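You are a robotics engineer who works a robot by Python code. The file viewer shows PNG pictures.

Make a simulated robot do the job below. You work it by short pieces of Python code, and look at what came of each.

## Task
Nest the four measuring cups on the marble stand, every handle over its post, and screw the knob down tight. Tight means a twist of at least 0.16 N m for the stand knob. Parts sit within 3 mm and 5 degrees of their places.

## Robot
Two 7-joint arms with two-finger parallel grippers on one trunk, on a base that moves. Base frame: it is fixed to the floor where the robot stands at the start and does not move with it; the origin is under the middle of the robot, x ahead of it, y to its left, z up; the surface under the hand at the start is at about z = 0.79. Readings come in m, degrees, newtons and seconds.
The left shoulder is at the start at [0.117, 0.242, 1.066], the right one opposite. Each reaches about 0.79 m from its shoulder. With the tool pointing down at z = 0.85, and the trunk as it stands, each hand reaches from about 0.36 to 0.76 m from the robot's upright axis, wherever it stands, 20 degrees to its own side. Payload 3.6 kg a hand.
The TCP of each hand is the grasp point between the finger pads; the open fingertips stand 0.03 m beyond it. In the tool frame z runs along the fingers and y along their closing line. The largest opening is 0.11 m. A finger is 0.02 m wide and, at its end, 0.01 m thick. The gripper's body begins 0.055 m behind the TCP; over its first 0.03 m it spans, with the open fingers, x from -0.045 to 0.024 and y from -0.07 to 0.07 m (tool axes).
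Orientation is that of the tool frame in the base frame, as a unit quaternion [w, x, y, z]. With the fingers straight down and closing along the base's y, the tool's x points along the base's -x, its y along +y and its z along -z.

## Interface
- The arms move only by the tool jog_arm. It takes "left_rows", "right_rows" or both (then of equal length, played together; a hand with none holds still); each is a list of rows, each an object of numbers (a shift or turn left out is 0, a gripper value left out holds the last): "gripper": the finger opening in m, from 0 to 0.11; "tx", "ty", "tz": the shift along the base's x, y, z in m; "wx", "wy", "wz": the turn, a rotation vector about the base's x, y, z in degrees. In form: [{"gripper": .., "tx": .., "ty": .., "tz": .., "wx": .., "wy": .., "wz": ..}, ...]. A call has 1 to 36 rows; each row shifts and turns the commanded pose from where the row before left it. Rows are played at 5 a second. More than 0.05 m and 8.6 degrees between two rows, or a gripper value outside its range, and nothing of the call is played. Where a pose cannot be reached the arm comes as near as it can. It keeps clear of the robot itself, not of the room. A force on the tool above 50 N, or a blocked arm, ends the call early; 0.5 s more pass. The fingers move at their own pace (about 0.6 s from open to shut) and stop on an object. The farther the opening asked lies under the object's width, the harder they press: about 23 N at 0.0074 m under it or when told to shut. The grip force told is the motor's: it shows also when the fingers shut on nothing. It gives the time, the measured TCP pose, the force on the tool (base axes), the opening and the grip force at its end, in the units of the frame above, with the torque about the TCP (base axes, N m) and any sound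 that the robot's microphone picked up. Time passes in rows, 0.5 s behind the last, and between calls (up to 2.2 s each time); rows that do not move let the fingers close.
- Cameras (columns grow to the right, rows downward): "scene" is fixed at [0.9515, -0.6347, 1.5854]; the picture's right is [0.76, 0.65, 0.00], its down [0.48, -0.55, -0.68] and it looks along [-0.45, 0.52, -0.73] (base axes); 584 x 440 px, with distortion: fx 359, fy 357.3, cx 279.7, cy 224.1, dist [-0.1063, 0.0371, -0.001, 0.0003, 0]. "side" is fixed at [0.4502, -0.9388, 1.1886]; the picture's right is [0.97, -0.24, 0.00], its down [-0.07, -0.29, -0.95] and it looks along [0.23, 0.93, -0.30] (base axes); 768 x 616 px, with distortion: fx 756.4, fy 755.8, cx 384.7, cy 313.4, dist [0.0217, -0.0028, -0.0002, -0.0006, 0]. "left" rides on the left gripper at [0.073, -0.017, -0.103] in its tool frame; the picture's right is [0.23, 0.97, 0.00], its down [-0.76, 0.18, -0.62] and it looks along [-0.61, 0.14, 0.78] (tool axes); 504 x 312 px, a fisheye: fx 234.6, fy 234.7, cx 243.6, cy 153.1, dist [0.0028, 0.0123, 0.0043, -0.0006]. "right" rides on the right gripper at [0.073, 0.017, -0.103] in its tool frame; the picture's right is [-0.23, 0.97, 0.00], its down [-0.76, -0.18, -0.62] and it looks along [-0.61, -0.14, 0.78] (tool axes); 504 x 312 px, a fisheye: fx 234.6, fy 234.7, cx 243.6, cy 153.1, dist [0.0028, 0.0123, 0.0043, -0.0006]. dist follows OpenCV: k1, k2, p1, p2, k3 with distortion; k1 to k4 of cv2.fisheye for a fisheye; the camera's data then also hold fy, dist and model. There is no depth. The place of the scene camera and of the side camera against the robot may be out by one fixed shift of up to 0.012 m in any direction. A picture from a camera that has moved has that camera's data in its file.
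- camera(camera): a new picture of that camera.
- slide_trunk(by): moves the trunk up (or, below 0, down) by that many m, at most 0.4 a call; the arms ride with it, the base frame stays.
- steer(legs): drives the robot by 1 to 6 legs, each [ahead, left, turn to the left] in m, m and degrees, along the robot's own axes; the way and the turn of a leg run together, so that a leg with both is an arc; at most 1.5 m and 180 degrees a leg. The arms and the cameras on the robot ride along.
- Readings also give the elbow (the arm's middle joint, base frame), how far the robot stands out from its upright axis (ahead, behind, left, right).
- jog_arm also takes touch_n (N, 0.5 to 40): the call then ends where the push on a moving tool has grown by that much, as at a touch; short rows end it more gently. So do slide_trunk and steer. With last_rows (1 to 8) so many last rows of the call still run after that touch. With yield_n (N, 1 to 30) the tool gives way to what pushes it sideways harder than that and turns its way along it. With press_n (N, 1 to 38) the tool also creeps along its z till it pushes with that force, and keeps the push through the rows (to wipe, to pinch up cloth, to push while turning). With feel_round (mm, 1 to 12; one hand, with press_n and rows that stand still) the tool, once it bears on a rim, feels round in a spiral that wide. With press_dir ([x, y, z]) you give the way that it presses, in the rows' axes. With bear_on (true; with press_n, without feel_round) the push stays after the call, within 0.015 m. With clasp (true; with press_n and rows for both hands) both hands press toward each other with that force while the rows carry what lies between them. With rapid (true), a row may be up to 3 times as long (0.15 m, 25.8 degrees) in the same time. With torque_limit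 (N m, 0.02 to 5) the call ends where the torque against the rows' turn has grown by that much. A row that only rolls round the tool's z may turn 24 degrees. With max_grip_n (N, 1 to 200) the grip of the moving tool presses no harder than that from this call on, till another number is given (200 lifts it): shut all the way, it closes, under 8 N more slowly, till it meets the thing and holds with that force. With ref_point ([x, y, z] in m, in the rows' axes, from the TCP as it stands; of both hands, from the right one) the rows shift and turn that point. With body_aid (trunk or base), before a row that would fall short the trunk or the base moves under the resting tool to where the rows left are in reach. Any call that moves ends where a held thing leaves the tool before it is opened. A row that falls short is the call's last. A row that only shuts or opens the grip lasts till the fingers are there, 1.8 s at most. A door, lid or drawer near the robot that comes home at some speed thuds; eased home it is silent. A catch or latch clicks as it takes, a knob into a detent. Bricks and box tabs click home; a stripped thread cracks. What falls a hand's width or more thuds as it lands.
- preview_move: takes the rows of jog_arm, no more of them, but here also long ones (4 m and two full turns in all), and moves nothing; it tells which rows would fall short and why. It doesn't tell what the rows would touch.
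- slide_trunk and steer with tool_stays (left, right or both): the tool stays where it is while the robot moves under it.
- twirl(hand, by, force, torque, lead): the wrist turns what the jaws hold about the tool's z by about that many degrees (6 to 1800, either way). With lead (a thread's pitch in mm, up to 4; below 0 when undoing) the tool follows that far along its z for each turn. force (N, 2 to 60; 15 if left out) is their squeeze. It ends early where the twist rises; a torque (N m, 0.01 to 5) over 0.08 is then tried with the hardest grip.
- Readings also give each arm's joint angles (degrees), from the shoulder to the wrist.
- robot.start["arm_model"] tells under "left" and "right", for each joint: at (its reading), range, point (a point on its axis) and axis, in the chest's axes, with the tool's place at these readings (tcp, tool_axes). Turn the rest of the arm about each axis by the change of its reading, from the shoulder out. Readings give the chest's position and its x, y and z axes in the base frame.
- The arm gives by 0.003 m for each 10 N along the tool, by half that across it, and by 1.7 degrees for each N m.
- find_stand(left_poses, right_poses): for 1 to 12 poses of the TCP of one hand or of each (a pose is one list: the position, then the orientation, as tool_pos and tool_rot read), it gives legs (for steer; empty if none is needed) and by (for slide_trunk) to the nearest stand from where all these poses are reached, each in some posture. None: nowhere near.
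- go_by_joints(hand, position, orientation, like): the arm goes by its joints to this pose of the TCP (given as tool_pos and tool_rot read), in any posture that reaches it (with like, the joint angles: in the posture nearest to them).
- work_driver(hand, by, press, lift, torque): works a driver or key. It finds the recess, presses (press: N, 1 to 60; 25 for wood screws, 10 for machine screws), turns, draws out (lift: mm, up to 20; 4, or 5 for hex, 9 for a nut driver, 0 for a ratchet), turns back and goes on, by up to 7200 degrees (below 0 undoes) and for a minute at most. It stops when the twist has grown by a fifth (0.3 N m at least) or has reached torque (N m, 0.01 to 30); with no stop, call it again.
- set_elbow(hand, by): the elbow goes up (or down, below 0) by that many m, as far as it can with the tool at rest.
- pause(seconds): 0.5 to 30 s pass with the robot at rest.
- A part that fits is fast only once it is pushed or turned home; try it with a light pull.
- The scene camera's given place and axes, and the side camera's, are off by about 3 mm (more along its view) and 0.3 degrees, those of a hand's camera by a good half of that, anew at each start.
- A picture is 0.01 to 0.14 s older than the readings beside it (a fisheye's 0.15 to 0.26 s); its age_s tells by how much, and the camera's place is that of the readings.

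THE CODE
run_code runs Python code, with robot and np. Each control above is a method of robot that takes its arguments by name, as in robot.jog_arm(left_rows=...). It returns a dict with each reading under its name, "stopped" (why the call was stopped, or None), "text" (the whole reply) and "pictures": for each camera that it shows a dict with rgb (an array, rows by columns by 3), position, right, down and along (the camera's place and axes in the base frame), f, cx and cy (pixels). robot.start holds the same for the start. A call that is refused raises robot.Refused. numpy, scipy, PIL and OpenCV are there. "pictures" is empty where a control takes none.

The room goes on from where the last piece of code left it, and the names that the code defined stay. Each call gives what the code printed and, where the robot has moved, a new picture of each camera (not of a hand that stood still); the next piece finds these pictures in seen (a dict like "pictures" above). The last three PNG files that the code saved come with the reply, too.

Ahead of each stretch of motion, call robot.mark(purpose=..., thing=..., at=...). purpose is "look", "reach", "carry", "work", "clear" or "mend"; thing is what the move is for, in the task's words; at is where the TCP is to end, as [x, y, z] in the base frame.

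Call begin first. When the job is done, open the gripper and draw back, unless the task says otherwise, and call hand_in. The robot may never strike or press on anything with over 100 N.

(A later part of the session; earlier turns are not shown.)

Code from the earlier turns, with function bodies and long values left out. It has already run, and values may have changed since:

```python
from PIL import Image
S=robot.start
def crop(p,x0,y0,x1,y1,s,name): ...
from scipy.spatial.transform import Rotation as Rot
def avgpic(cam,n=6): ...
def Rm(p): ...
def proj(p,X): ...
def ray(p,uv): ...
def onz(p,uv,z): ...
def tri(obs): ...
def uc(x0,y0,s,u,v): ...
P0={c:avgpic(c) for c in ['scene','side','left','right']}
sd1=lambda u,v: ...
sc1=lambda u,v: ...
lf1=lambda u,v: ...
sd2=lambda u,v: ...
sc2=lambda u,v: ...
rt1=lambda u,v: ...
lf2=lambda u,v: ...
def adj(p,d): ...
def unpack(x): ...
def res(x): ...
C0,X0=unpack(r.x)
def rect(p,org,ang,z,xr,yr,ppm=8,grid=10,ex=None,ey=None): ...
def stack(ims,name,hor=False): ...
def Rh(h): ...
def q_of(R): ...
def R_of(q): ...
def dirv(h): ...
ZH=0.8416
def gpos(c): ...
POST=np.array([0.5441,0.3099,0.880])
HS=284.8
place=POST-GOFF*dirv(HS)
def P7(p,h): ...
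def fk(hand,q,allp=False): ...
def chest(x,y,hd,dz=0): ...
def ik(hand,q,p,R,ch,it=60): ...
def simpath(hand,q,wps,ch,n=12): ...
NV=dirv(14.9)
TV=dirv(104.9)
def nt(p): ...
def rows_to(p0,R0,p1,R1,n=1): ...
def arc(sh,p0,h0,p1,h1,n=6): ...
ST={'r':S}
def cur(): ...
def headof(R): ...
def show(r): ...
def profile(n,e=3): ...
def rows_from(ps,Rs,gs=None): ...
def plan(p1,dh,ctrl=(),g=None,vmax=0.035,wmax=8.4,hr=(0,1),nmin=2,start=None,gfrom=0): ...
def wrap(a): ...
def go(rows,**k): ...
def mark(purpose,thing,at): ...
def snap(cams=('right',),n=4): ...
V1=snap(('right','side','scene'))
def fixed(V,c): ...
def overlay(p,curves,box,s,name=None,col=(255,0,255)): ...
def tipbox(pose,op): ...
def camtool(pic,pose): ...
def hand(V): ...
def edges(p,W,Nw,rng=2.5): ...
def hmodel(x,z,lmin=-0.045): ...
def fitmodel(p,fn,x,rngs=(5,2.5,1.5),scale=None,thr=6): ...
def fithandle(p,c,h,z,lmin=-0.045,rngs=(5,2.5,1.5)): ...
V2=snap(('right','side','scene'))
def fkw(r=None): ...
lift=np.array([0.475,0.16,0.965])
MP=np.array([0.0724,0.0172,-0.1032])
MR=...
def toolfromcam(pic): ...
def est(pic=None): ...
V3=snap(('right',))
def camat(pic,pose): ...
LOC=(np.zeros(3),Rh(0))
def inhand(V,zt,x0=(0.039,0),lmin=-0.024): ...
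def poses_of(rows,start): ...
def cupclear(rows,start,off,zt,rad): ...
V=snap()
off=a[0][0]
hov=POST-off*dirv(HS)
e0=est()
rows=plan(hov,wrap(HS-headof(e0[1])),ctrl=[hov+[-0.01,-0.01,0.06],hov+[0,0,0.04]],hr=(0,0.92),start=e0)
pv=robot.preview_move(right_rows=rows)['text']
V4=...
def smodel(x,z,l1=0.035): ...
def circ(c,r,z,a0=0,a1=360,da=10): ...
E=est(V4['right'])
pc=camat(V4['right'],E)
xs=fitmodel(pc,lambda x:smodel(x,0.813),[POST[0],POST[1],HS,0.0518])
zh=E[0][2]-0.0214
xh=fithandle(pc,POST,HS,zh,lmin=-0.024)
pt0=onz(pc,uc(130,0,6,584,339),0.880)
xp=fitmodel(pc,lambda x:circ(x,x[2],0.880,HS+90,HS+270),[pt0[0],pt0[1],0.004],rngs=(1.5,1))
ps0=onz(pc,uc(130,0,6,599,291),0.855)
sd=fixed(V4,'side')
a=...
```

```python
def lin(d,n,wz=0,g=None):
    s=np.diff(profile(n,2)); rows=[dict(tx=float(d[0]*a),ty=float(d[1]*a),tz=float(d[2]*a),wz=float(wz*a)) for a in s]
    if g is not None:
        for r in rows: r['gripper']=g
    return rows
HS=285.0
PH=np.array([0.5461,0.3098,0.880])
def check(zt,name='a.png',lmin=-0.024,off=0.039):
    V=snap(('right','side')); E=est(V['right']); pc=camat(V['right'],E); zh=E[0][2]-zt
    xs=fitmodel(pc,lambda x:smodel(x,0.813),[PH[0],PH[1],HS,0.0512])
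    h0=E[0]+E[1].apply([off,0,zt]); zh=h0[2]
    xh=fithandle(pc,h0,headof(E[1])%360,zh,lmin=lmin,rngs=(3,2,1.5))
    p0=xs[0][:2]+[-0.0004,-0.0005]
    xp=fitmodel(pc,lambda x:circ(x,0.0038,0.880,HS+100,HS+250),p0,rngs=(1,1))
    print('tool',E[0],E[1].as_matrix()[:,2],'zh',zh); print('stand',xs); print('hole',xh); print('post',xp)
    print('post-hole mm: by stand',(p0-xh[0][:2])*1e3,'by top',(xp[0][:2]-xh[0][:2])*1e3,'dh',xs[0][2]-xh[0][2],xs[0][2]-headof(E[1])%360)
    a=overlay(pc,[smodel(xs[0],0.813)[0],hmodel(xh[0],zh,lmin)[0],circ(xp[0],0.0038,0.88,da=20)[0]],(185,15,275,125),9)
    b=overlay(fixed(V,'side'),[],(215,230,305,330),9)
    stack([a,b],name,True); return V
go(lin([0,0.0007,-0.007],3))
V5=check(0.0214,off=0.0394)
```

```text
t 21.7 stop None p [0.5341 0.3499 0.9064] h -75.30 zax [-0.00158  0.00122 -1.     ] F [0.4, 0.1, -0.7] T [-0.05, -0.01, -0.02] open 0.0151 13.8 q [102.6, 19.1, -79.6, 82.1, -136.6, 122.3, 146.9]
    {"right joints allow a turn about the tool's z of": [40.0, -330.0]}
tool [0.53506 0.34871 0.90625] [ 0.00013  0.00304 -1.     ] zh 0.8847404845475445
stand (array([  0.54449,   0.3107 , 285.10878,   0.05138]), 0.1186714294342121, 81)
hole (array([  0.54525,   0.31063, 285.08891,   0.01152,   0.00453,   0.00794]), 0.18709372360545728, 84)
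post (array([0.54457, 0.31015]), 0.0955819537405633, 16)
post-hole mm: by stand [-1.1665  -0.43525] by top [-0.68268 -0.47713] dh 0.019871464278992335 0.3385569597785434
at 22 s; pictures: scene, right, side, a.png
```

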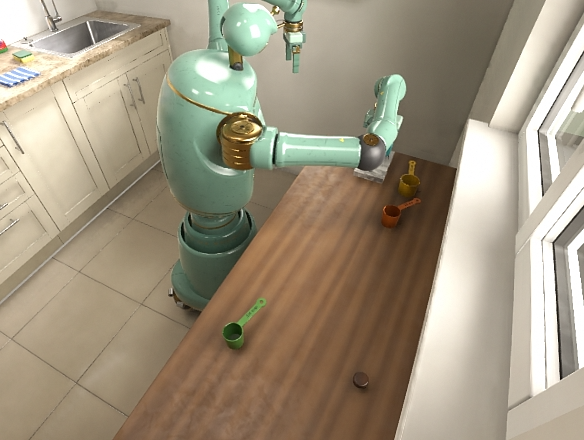

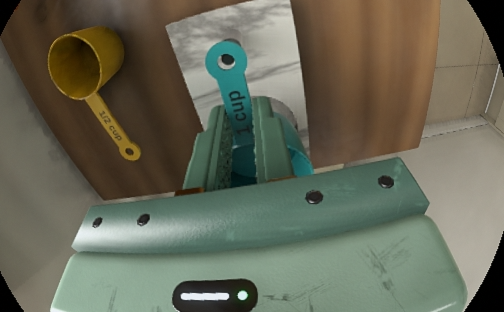

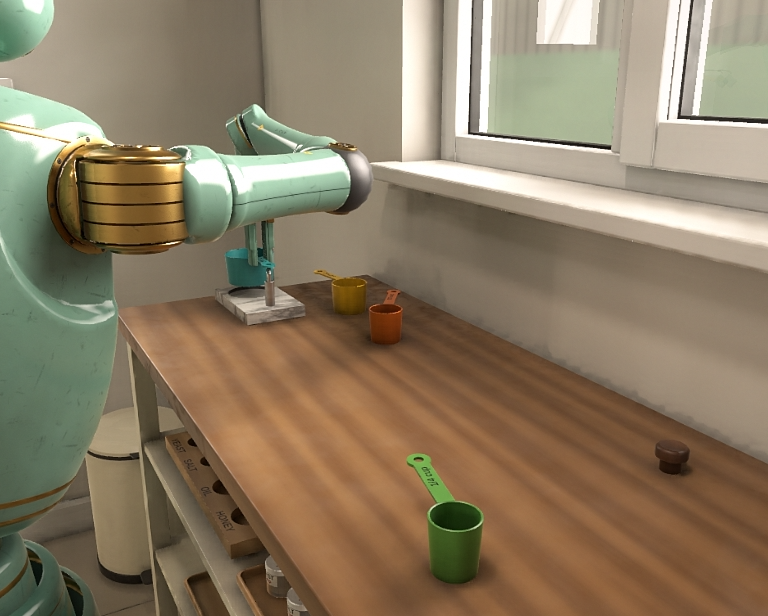

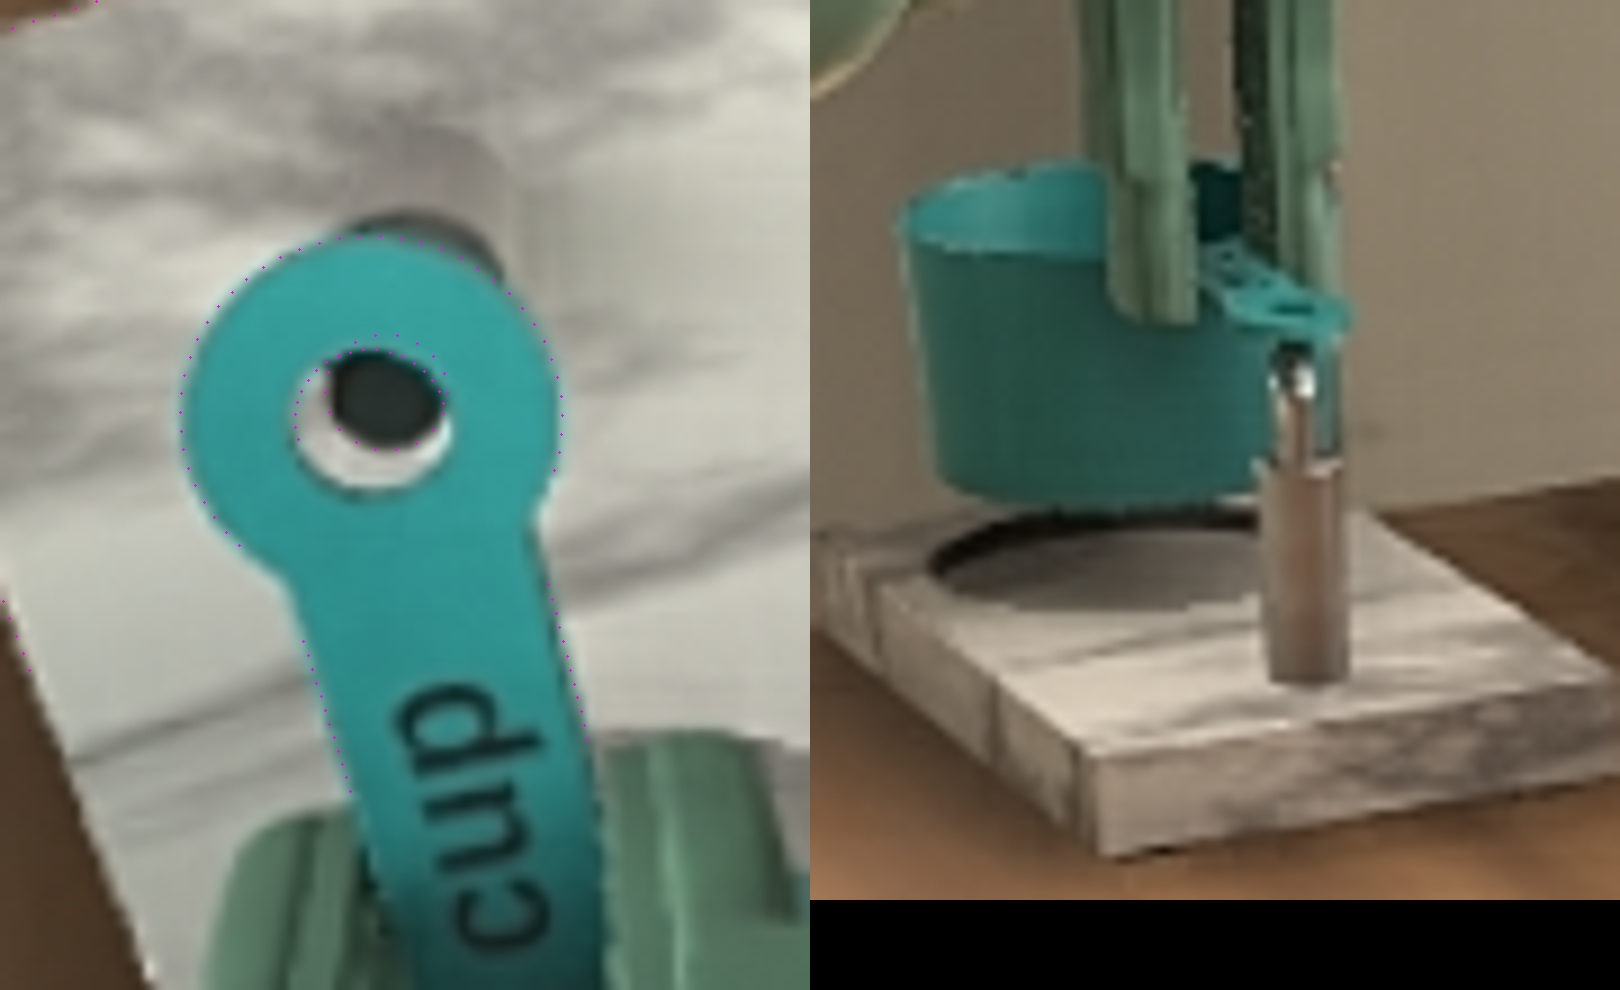

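```python
rows=[dict(tx=-0.0006,ty=-0.00035,tz=-0.0005)]+[dict(tz=-0.001)]*4+[dict(tz=-0.002)]+[dict(tz=-0.0035)]*4+[dict(tz=-0.002)]+[dict(tz=-0.001)]*5
go(rows,touch_n=2.5)
V6=check(0.0214,off=0.0394)
```

```text
t 24.2 stop stopped in row 10 (right hand): the force on the tool changed by as much as was asked; the commanded pose now lies on the row's line, as far along as the tool got p [0.5331 0.3485 0.8918] h -75.05 zax [-0.00195  0.00402 -0.99999] F [-0.4, 2.4, -0.7] T [-0.01, -0.01, 0.06] open 0.0151 13.5 q [100.9, 19.3, -79.7, 82.6, -137.2, 120.9, 147.8]
    {"right joints allow a turn about the tool's z of": [40.0, -330.0], 'stopped in row 10 (right hand)': "the force on the tool changed by as much as was asked; the commanded pose now lies on the row's line, as far along as the tool got"}
tool [0.53423 0.34781 0.89228] [-0.00009  0.00341 -0.99999] zh 0.8707503903120808
stand (array([  0.54525,   0.31023, 285.09926,   0.05189]), 0.11007538345061167, 81)
hole (array([  0.5446 ,   0.30987, 285.2474 ,   0.01153,   0.00445,   0.00794]), 0.1968693915038074, 84)
post (array([0.54555, 0.30982]), 0.20856587925123415, 16)
post-hole mm: by stand [ 0.2484  -0.13954] by top [ 0.94741 -0.04983] dh -0.14813356494488517 0.20984989430485257
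at 24 s; pictures: scene, right, side, a.png
```

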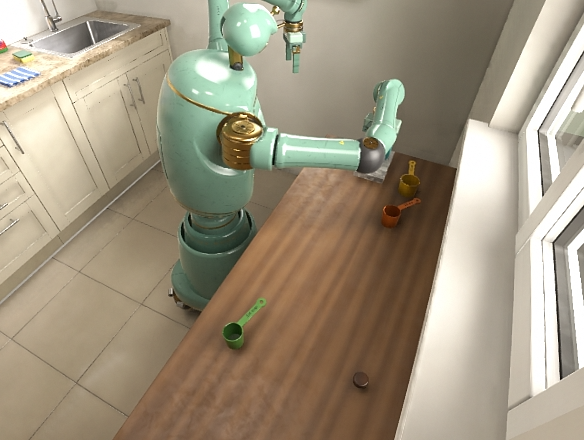

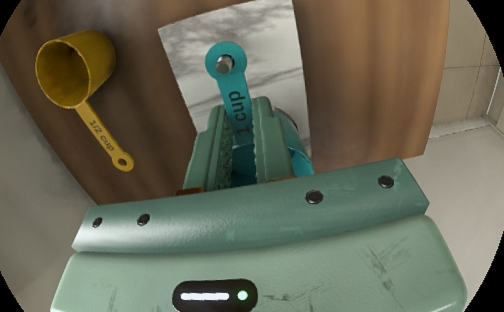

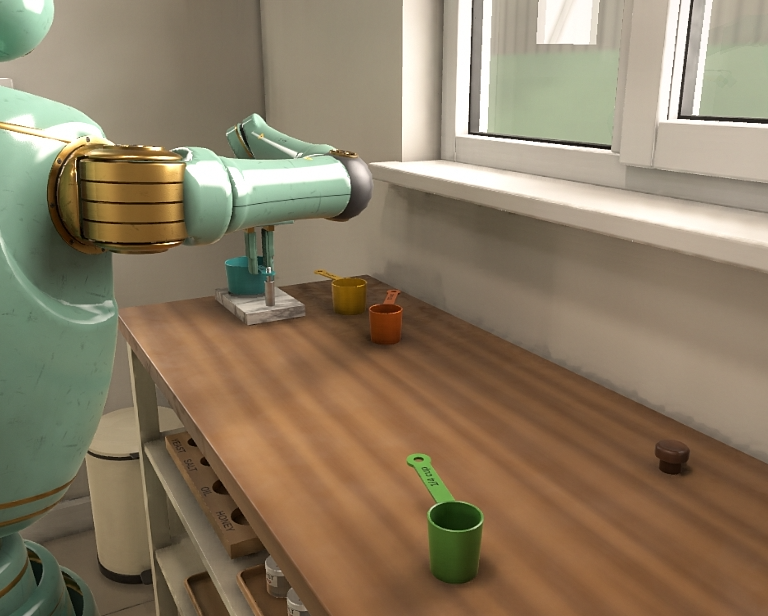

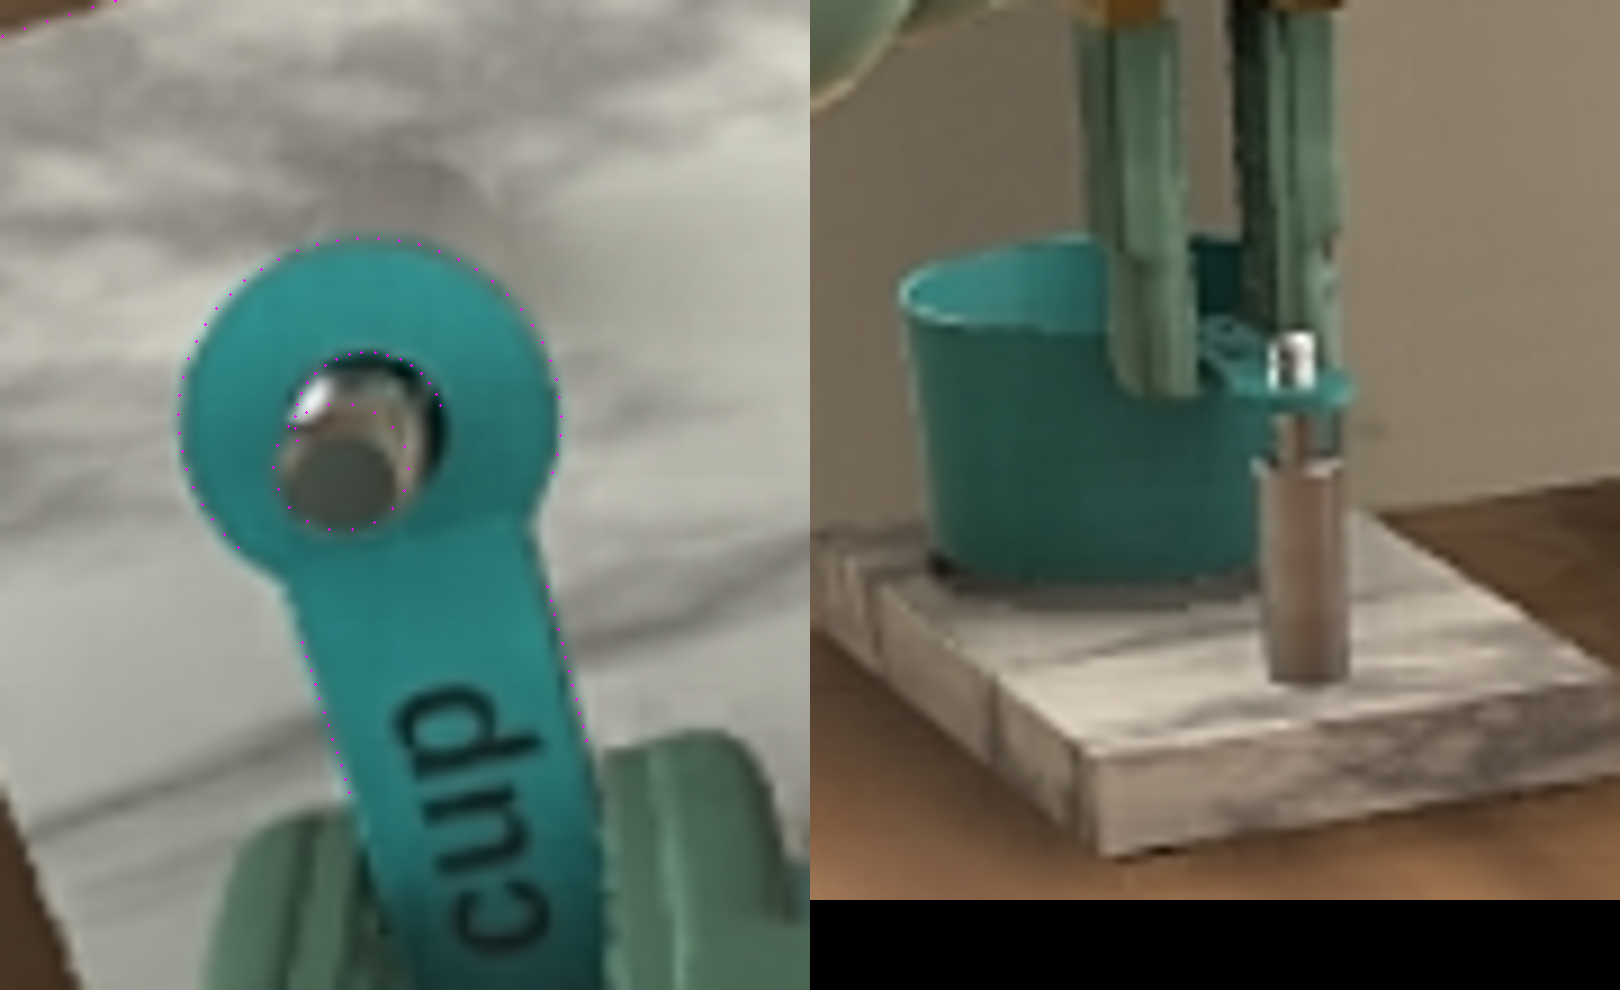

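```python
rows=[dict(tx=0.0003,ty=0.0004,tz=-0.001),dict(tz=-0.002),dict(tz=-0.002),dict(tz=-0.002),dict(tz=-0.0015)]+[dict(tz=-0.001)]*5
go(rows,touch_n=4)
V7=check(0.0214,off=0.0394)
```

```text
t 26.4 stop None p [0.534  0.3487 0.8805] h -75.30 zax [-0.00389  0.00805 -0.99996] F [0.6, 0.1, 1.2] T [0.08, 0.08, -0.03] open 0.0151 13.5 q [99.4, 19.4, -79.7, 82.6, -137.8, 119.6, 148.5]
    {"right joints allow a turn about the tool's z of": [40.0, -330.0]}
tool [0.53514 0.34862 0.88085] [-0.00163  0.00802 -0.99997] zh 0.8591324201040527
stand (array([  0.54528,   0.31075, 284.9114 ,   0.05173]), 0.10587676514005456, 81)
hole (array([  0.54536,   0.31085, 285.18608,   0.01152,   0.00471,   0.00796]), 0.1866200079803203, 84)
post (array([0.54519, 0.31003]), 0.3208701358700021, 16)
post-hole mm: by stand [-0.47325 -0.59367] by top [-0.17195 -0.82195] dh -0.27467959591012914 0.25022121853254475
at 26 s; pictures: scene, right, side, a.png
```

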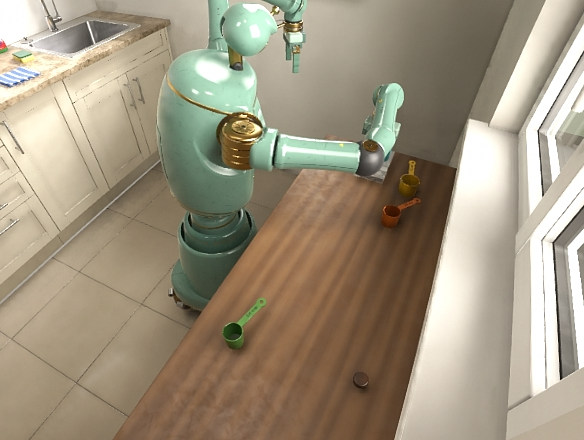

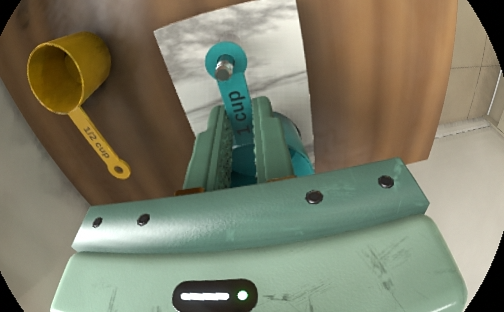

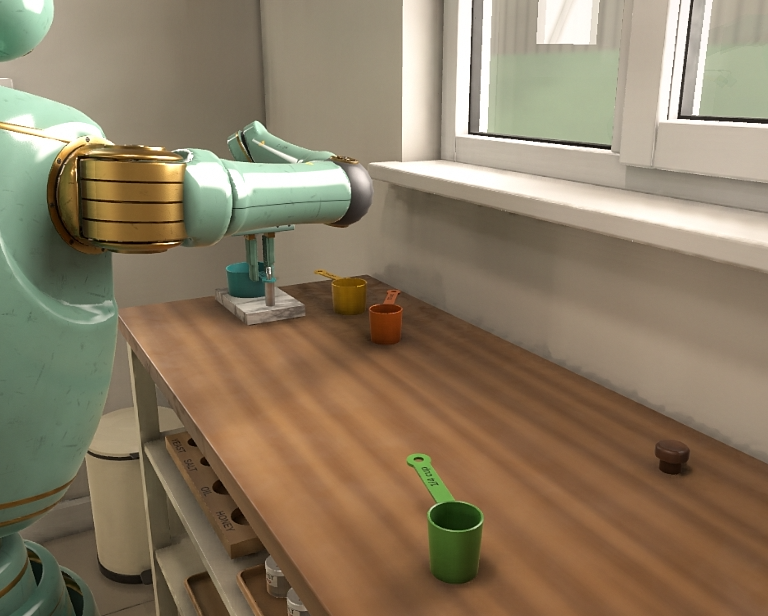

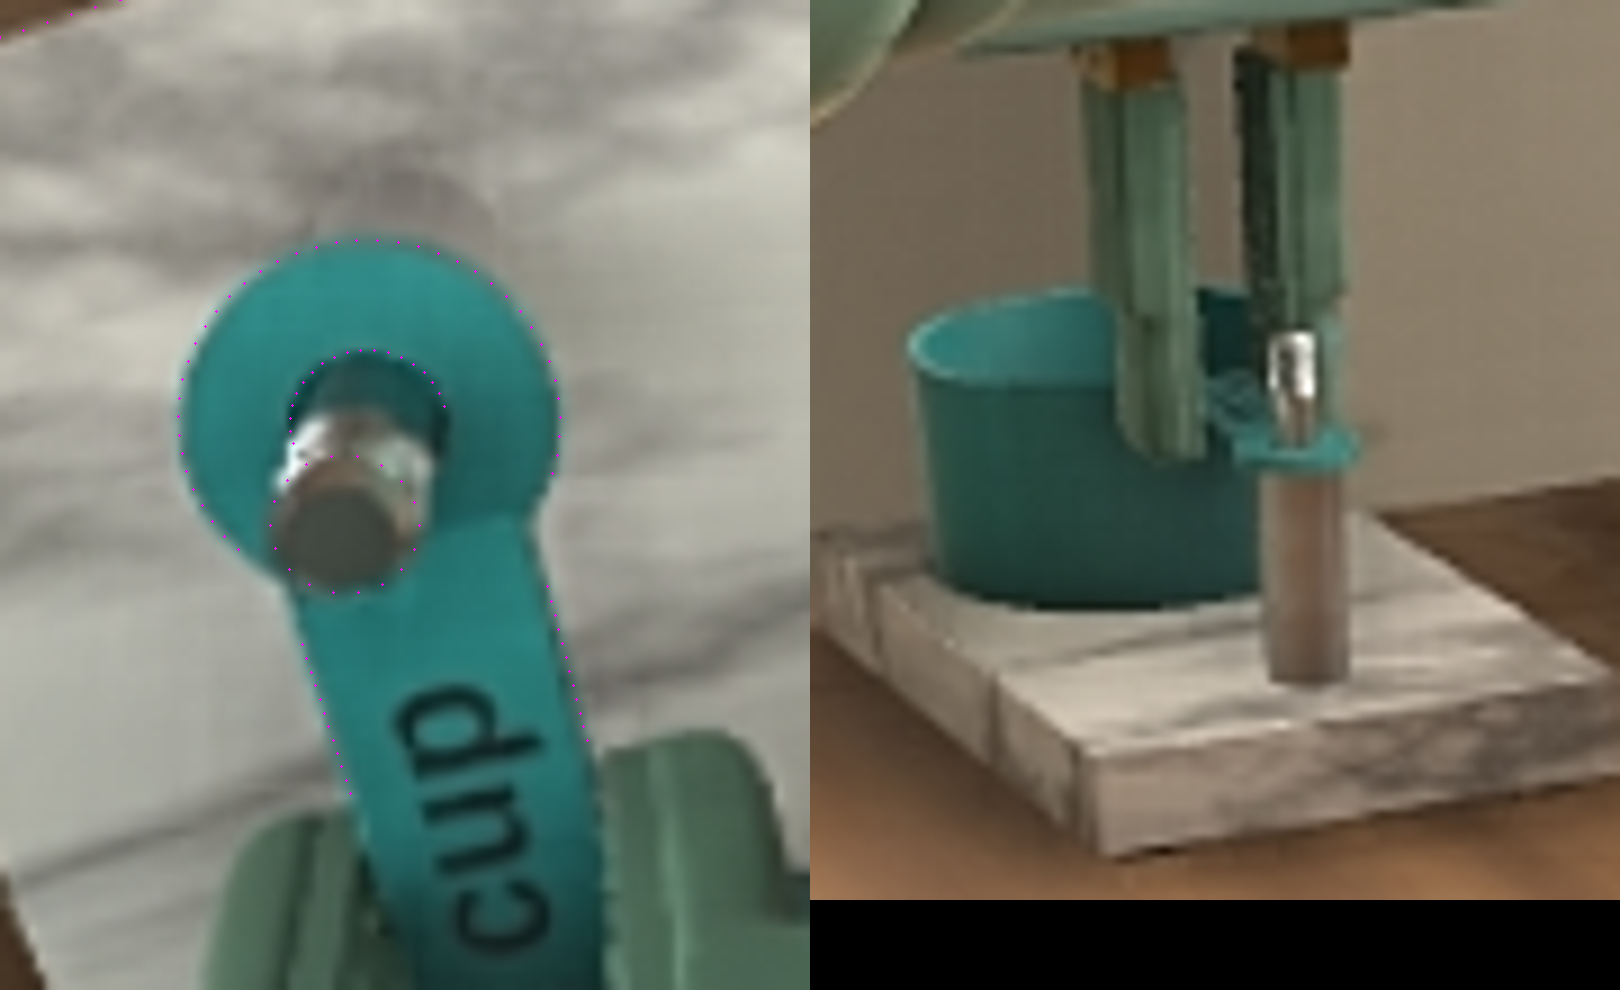

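```python
r=robot.pause(seconds=0.5); show(r)
Vs=snap(('side','left','right'),8)
box=(220,255,290,310)
cc=POST-0.098*dirv(284.9)
a=overlay(C0['side'],[circ(cc,0.0405,0.813,da=6)[0],circ(cc,0.0405,0.809,20,160,6)[0]],box,11)
b=overlay(fixed(Vs,'side'),[circ(cc,0.0405,0.813,da=6)[0],circ(cc,0.0425,0.8591,da=6)[0]],box,11)
c=overlay(fixed(V4,'side'),[],box,11); d=overlay(fixed(Vs,'side'),[],box,11)
stack([a,b],'t1.png',True); stack([c,d],'t2.png',True); stack([Image.open('t1.png'),Image.open('t2.png')],'a.png')
E=est(Vs['right']); pc=camat(Vs['right'],E); xs=fitmodel(pc,lambda x:smodel(x,0.813),[PH[0],PH[1],HS,0.0512])[0]
c2=np.r_[xs[:2]+[-.0004,-.0005],0]-0.098*dirv(xs[2])
stack([overlay(pc,[circ(c2,0.0405,0.813,da=4)[0]],(260,90,330,180),11),overlay(pc,[],(260,90,330,180),11)],'b.png',True)
crop(Vs['left'],0,80,110,200,8,'c.png')
```

```text
t 27.0 stop None p [0.534  0.3486 0.8804] h -75.30 zax [-0.00389  0.00805 -0.99996] F [1.6, -1.2, 1.9] T [0.14, 0.01, -0.02] open 0.0151 14.1 q [99.4, 19.4, -79.7, 82.6, -137.8, 119.6, 148.5]
    {'left_mean force': [0.19, 0.25, -0.26], 'right_mean force': [0.18, 0.72, 1.34]}
at 27 s; pictures: scene, side, a.png, b.png, c.png
```

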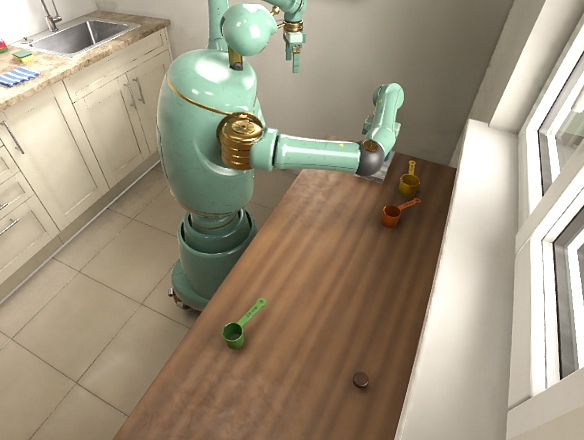

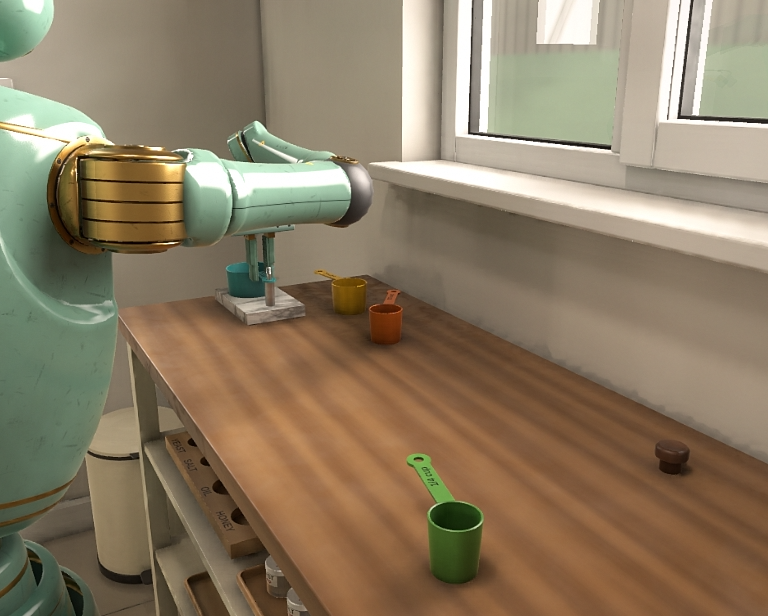

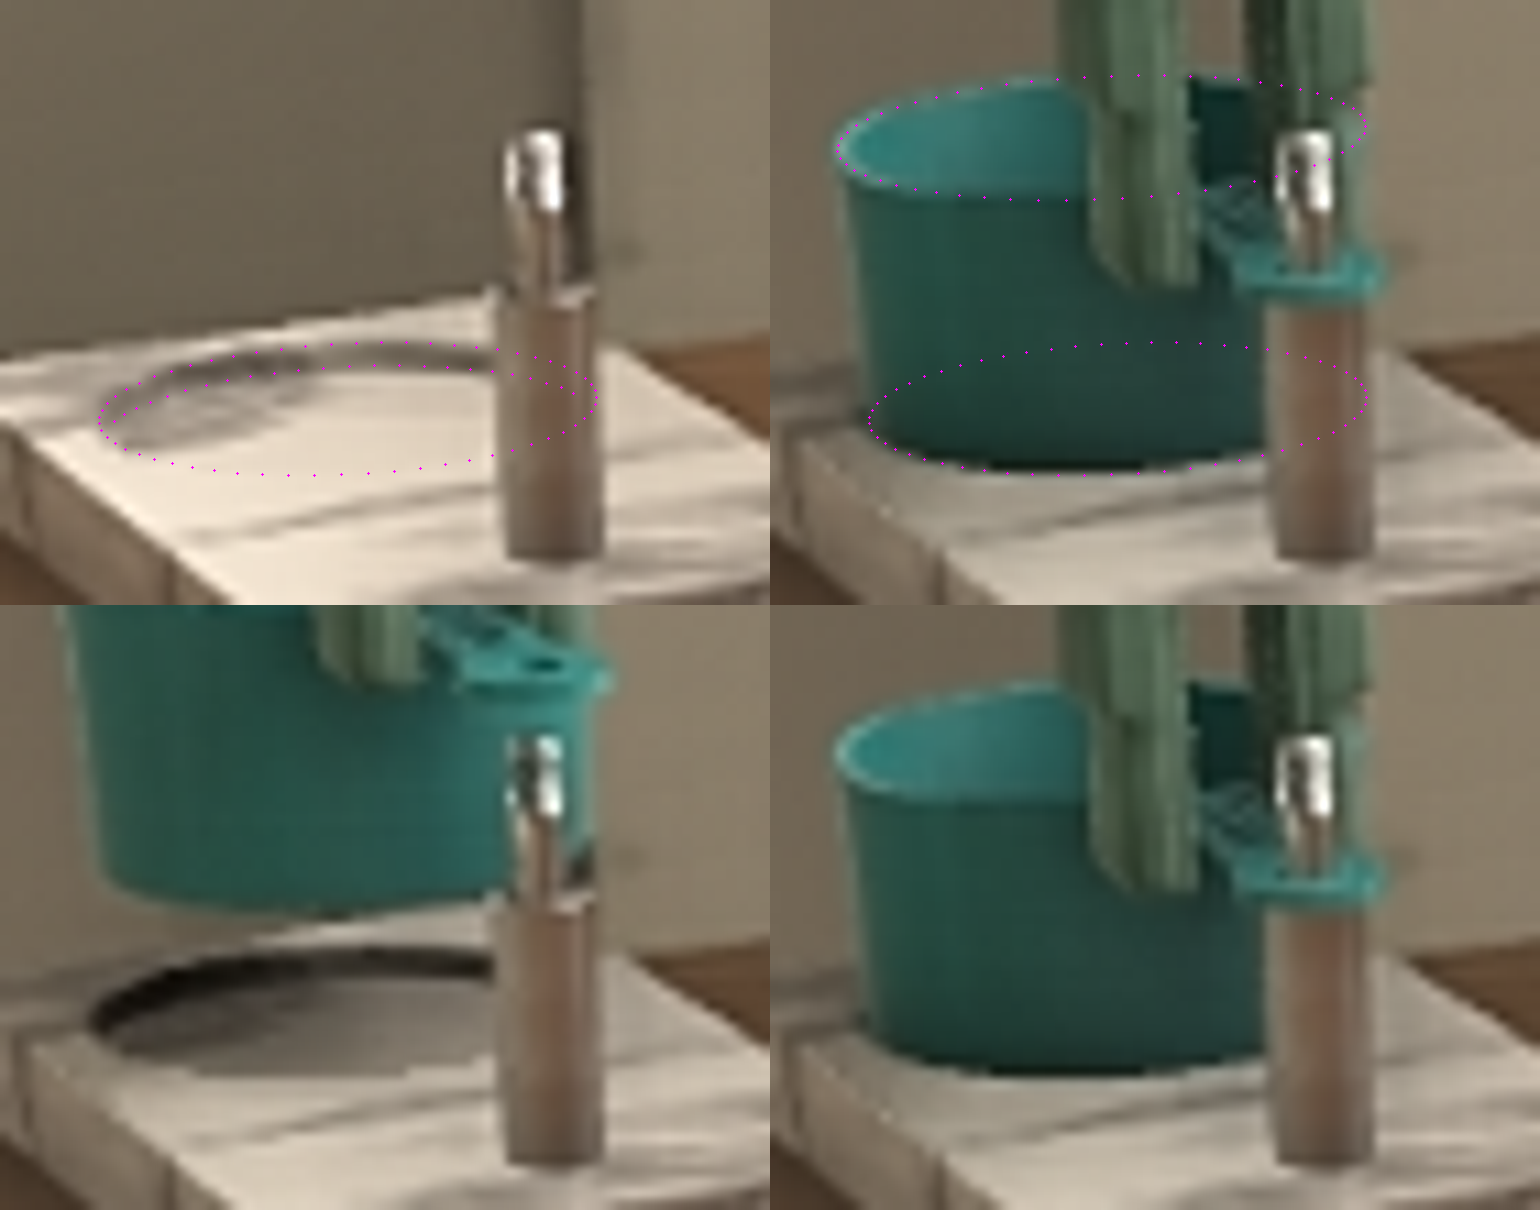

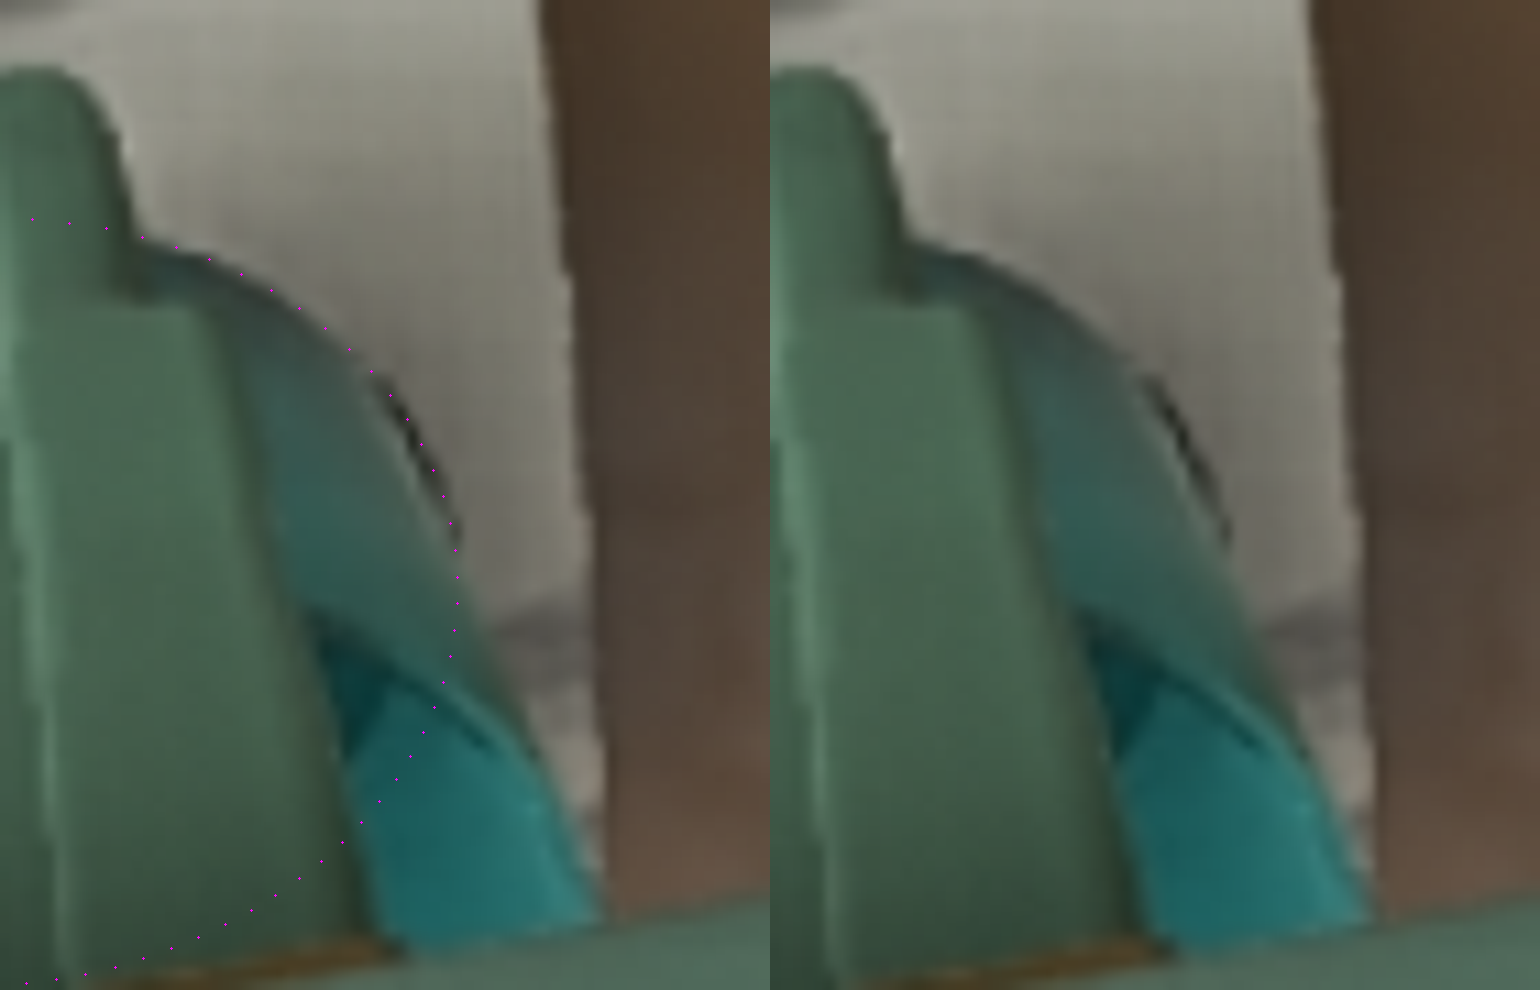

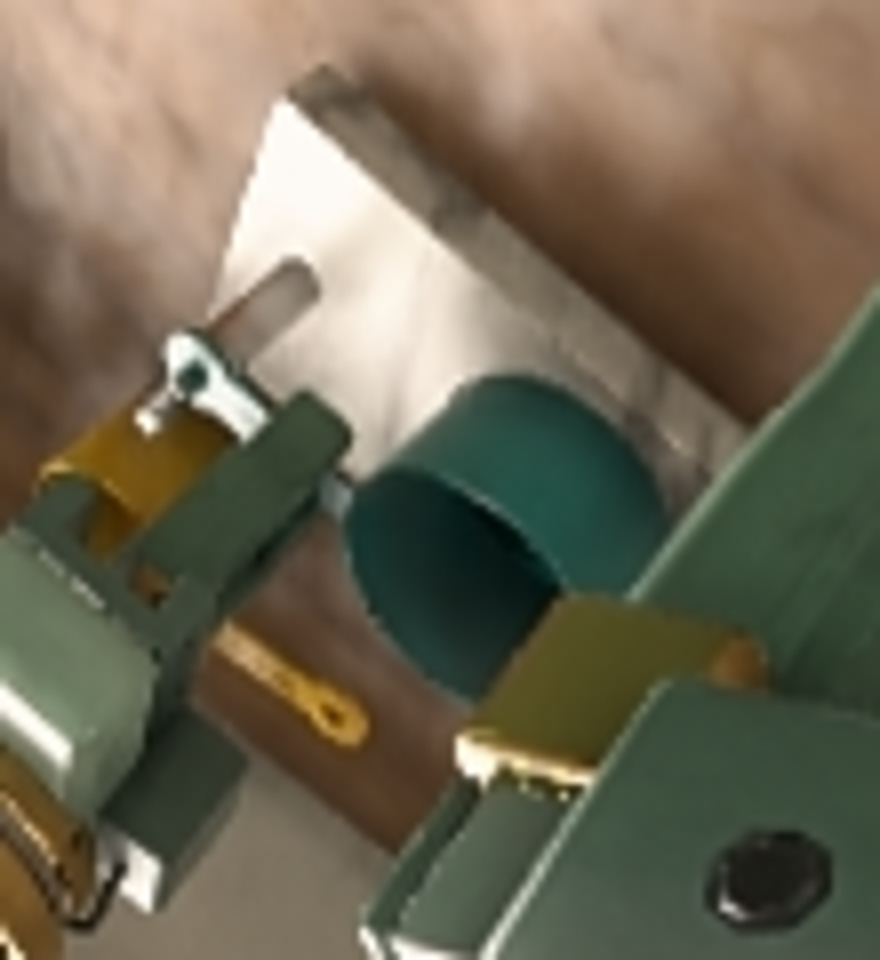

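```python
def arcs(c,r,z,rs):
    o=[circ(c,r,z,a,b,4) for a,b in rs]; return np.concatenate([k[0] for k in o]),np.concatenate([k[1] for k in o])
c=X0['teal_rim']
print('table rim far',fitmodel(C0['side'],lambda x:arcs([x[0],c[1]],x[1],x[2],[(-5,75),(112,185)]),[c[0],0.043,0.8416],rngs=(1.5,1)))
print('table bottom near',fitmodel(C0['side'],lambda x:arcs([x[0],c[1]],0.039,x[1],[(215,325)]),[c[0],0.794],rngs=(1.5,1)))
for V,z in [(V4,0.8915),(V5,0.8847),(V6,0.8707),(Vs,0.859)]:
    print('rim far',fitmodel(fixed(V,'side'),lambda x:arcs([x[0],cc[1]],0.0432,x[1],[(95,185)]),[cc[0],z],rngs=(1.5,1)))
print('V4 bottom',fitmodel(fixed(V4,'side'),lambda x:arcs([x[0],cc[1]],0.039,x[1],[(215,300)]),[cc[0],0.844],rngs=(1.5,1)))
print('recess top far',fitmodel(fixed(V4,'side'),lambda x:arcs([x[0],cc[1]],0.041,x[1],[(60,175)]),[cc[0],0.813],rngs=(1,1)))
print('recess floor far',fitmodel(fixed(V4,'side'),lambda x:arcs([cc[0],cc[1]],0.041,x[0],[(60,120)]),[0.809],rngs=(1,1)))
g_=X0['gr_rim']
print('green rim',fitmodel(C0['side'],lambda x:arcs([x[0],g_[1]],x[1],x[2],[(-25,60),(120,165)]),[g_[0],0.023,0.8416],rngs=(1.5,1)))
print('green bottom',fitmodel(C0['side'],lambda x:arcs([x[0],g_[1]],x[2],x[1],[(190,310)]),[g_[0],0.794,0.02],rngs=(2.5,1)))
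crop(P0['side'],395,445,495,590,8,'a.png')
```

```text
table rim far (array([0.46865, 0.04074, 0.84152]), 0.1946415279469504, 40)
table bottom near (array([0.46844, 0.79048]), 0.013071324914383012, 28)
rim far (array([0.51977, 0.89115]), 0.5508995110641469, 23)
rim far (array([0.52062, 0.88597]), 0.29040529394744086, 23)
rim far (array([0.51989, 0.87048]), 0.19955371189201682, 23)
rim far (array([0.51885, 0.85908]), 0.273756451525641, 23)
V4 bottom (array([0.52183, 0.83982]), 0.15987942206976655, 22)
recess top far (array([0.51761, 0.81362]), 0.071941942370577, 29)
recess floor far (array([0.80778]), 0.10000872804376124, 16)
green rim (array([0.62397, 0.02329, 0.83939]), 0.22721486021733234, 34)
green bottom (array([0.62435, 0.79147, 0.02086]), 0.10712255256659403, 31)
at 27 s; pictures: a.png
```

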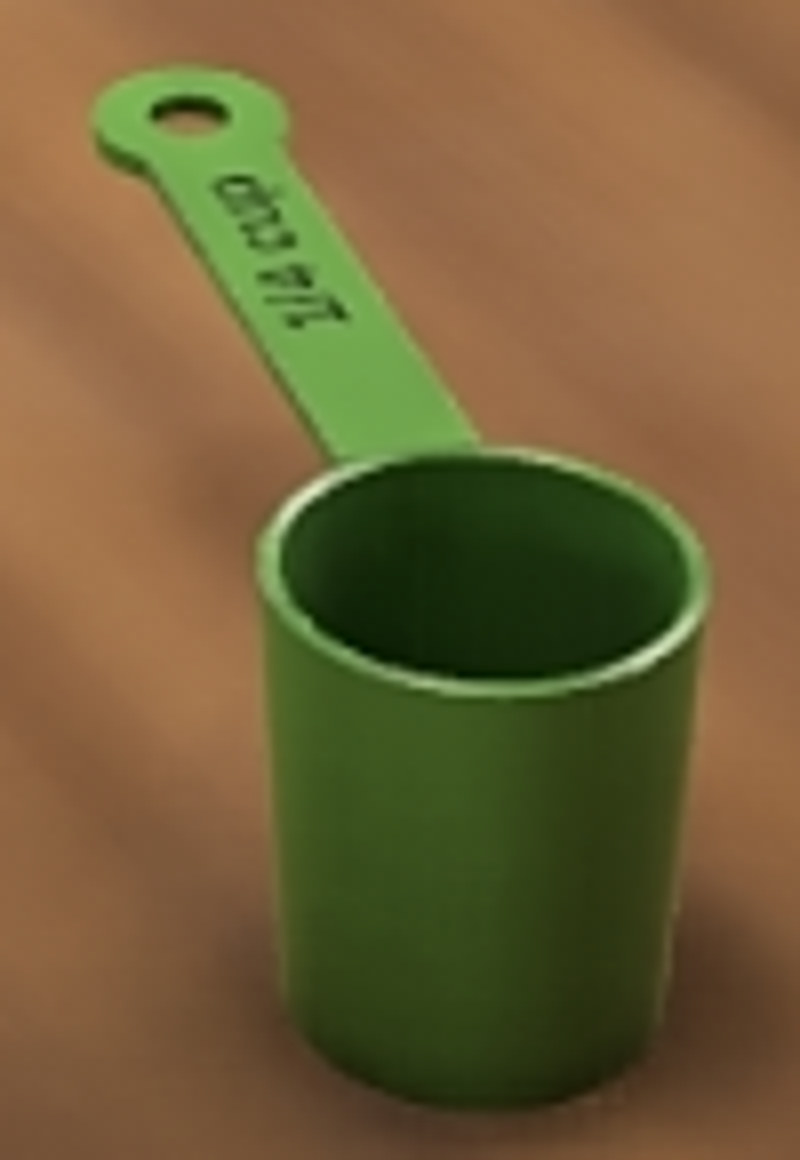

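```python
xy=fithandle(pc,X0['yel_hole'],111.5,ZH); print(xy)
hy=111.7; hole=np.array([0.6465,0.4095,0]); hov=hole-0.038*dirv(hy); hov[2]=ZH+0.03+0.016
e0=est()
mark('clear','1 cup measuring cup (teal)',e0[0]+[0,0,0.03])
r1=[dict(gripper=0.022),dict(gripper=0.034),dict(tz=0.004),dict(tz=0.011),dict(tz=0.015)]
e1=poses_of(r1,e0)[-1]
r2=plan(hov,hy-headof(e1[1]),ctrl=[e1[0]+[0,0,0.05],hov+[0,0,0.05]],hr=(0.0,1),start=e1)
print(len(r2),[ (p[2].round(3),round(float(np.linalg.norm((p-POST)[:2])),3),round(headof(R))) for p,R in poses_of(r2,e1)][:12])
pv=robot.preview_move(right_rows=r1+r2)['text']; print(pv)
if pv.startswith('every'):
    go(r1)
    mark('reach','1/2 cup measuring cup (yellow), its handle',hov-[0,0,0.021])
    go(r2)
    V8=snap(('right','side')); E=est(V8['right']); pc=camat(V8['right'],E)
    xy=fithandle(pc,hole,hy,ZH); print(E[0],E[1].as_matrix()[:,2],headof(E[1]),hov,xy)
    stack([overlay(pc,[hmodel(xy[0],ZH)[0]],(180,20,300,150),7),overlay(fixed(V8,'side'),[tipbox(E,0.034)],(215,230,375,330),6)],'a.png',True)
```

```text
(array([  0.64836,   0.41128, 109.76882,   0.01159,   0.00464,   0.0089 ]), 0.19147336141021393, 126)
26 [(np.float64(0.912), 0.04, -74), (np.float64(0.916), 0.04, -70), (np.float64(0.922), 0.04, -63), (np.float64(0.927), 0.04, -55), (np.float64(0.932), 0.041, -47), (np.float64(0.935), 0.043, -38), (np.float64(0.937), 0.047, -30), (np.float64(0.938), 0.051, -22), (np.float64(0.939), 0.055, -14), (np.float64(0.939), 0.061, -6), (np.float64(0.938), 0.066, 2), (np.float64(0.937), 0.072, 10)]
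every row is in reach
t 28.8 stop None p [0.5348 0.3496 0.9089] h -75.21 zax [ 0.00281  0.00036 -1.     ] F [-0.1, 0.3, 0.9] T [0.01, 0.0, 0.03] open 0.0343 0.0 q [103.2, 18.9, -79.9, 81.8, -136.3, 122.6, 146.9]
    {"right joints allow a turn about the tool's z of": [40.0, -330.0]}
t 34.5 stop None p [0.6607 0.375  0.8853] h 111.86 zax [-0.00385  0.00502 -0.99998] F [0.1, -0.6, -0.1] T [-0.02, -0.01, 0.0] open 0.0343 0.1 q [112.5, 16.0, -103.6, 51.7, -109.0, 102.0, -57.5]
    {"right joints allow a turn about the tool's z of": [240.0, -110.0]}
[0.66035 0.37458 0.88566] [-0.00463  0.00593 -0.99997] 111.84076747418652 [0.66055 0.37419 0.8876 ] (array([  0.64664,   0.41284, 112.22125,   0.01151,   0.00477,   0.00799]), 0.12196735459923444, 126)
at 34 s; pictures: scene, right, side, a.png
```

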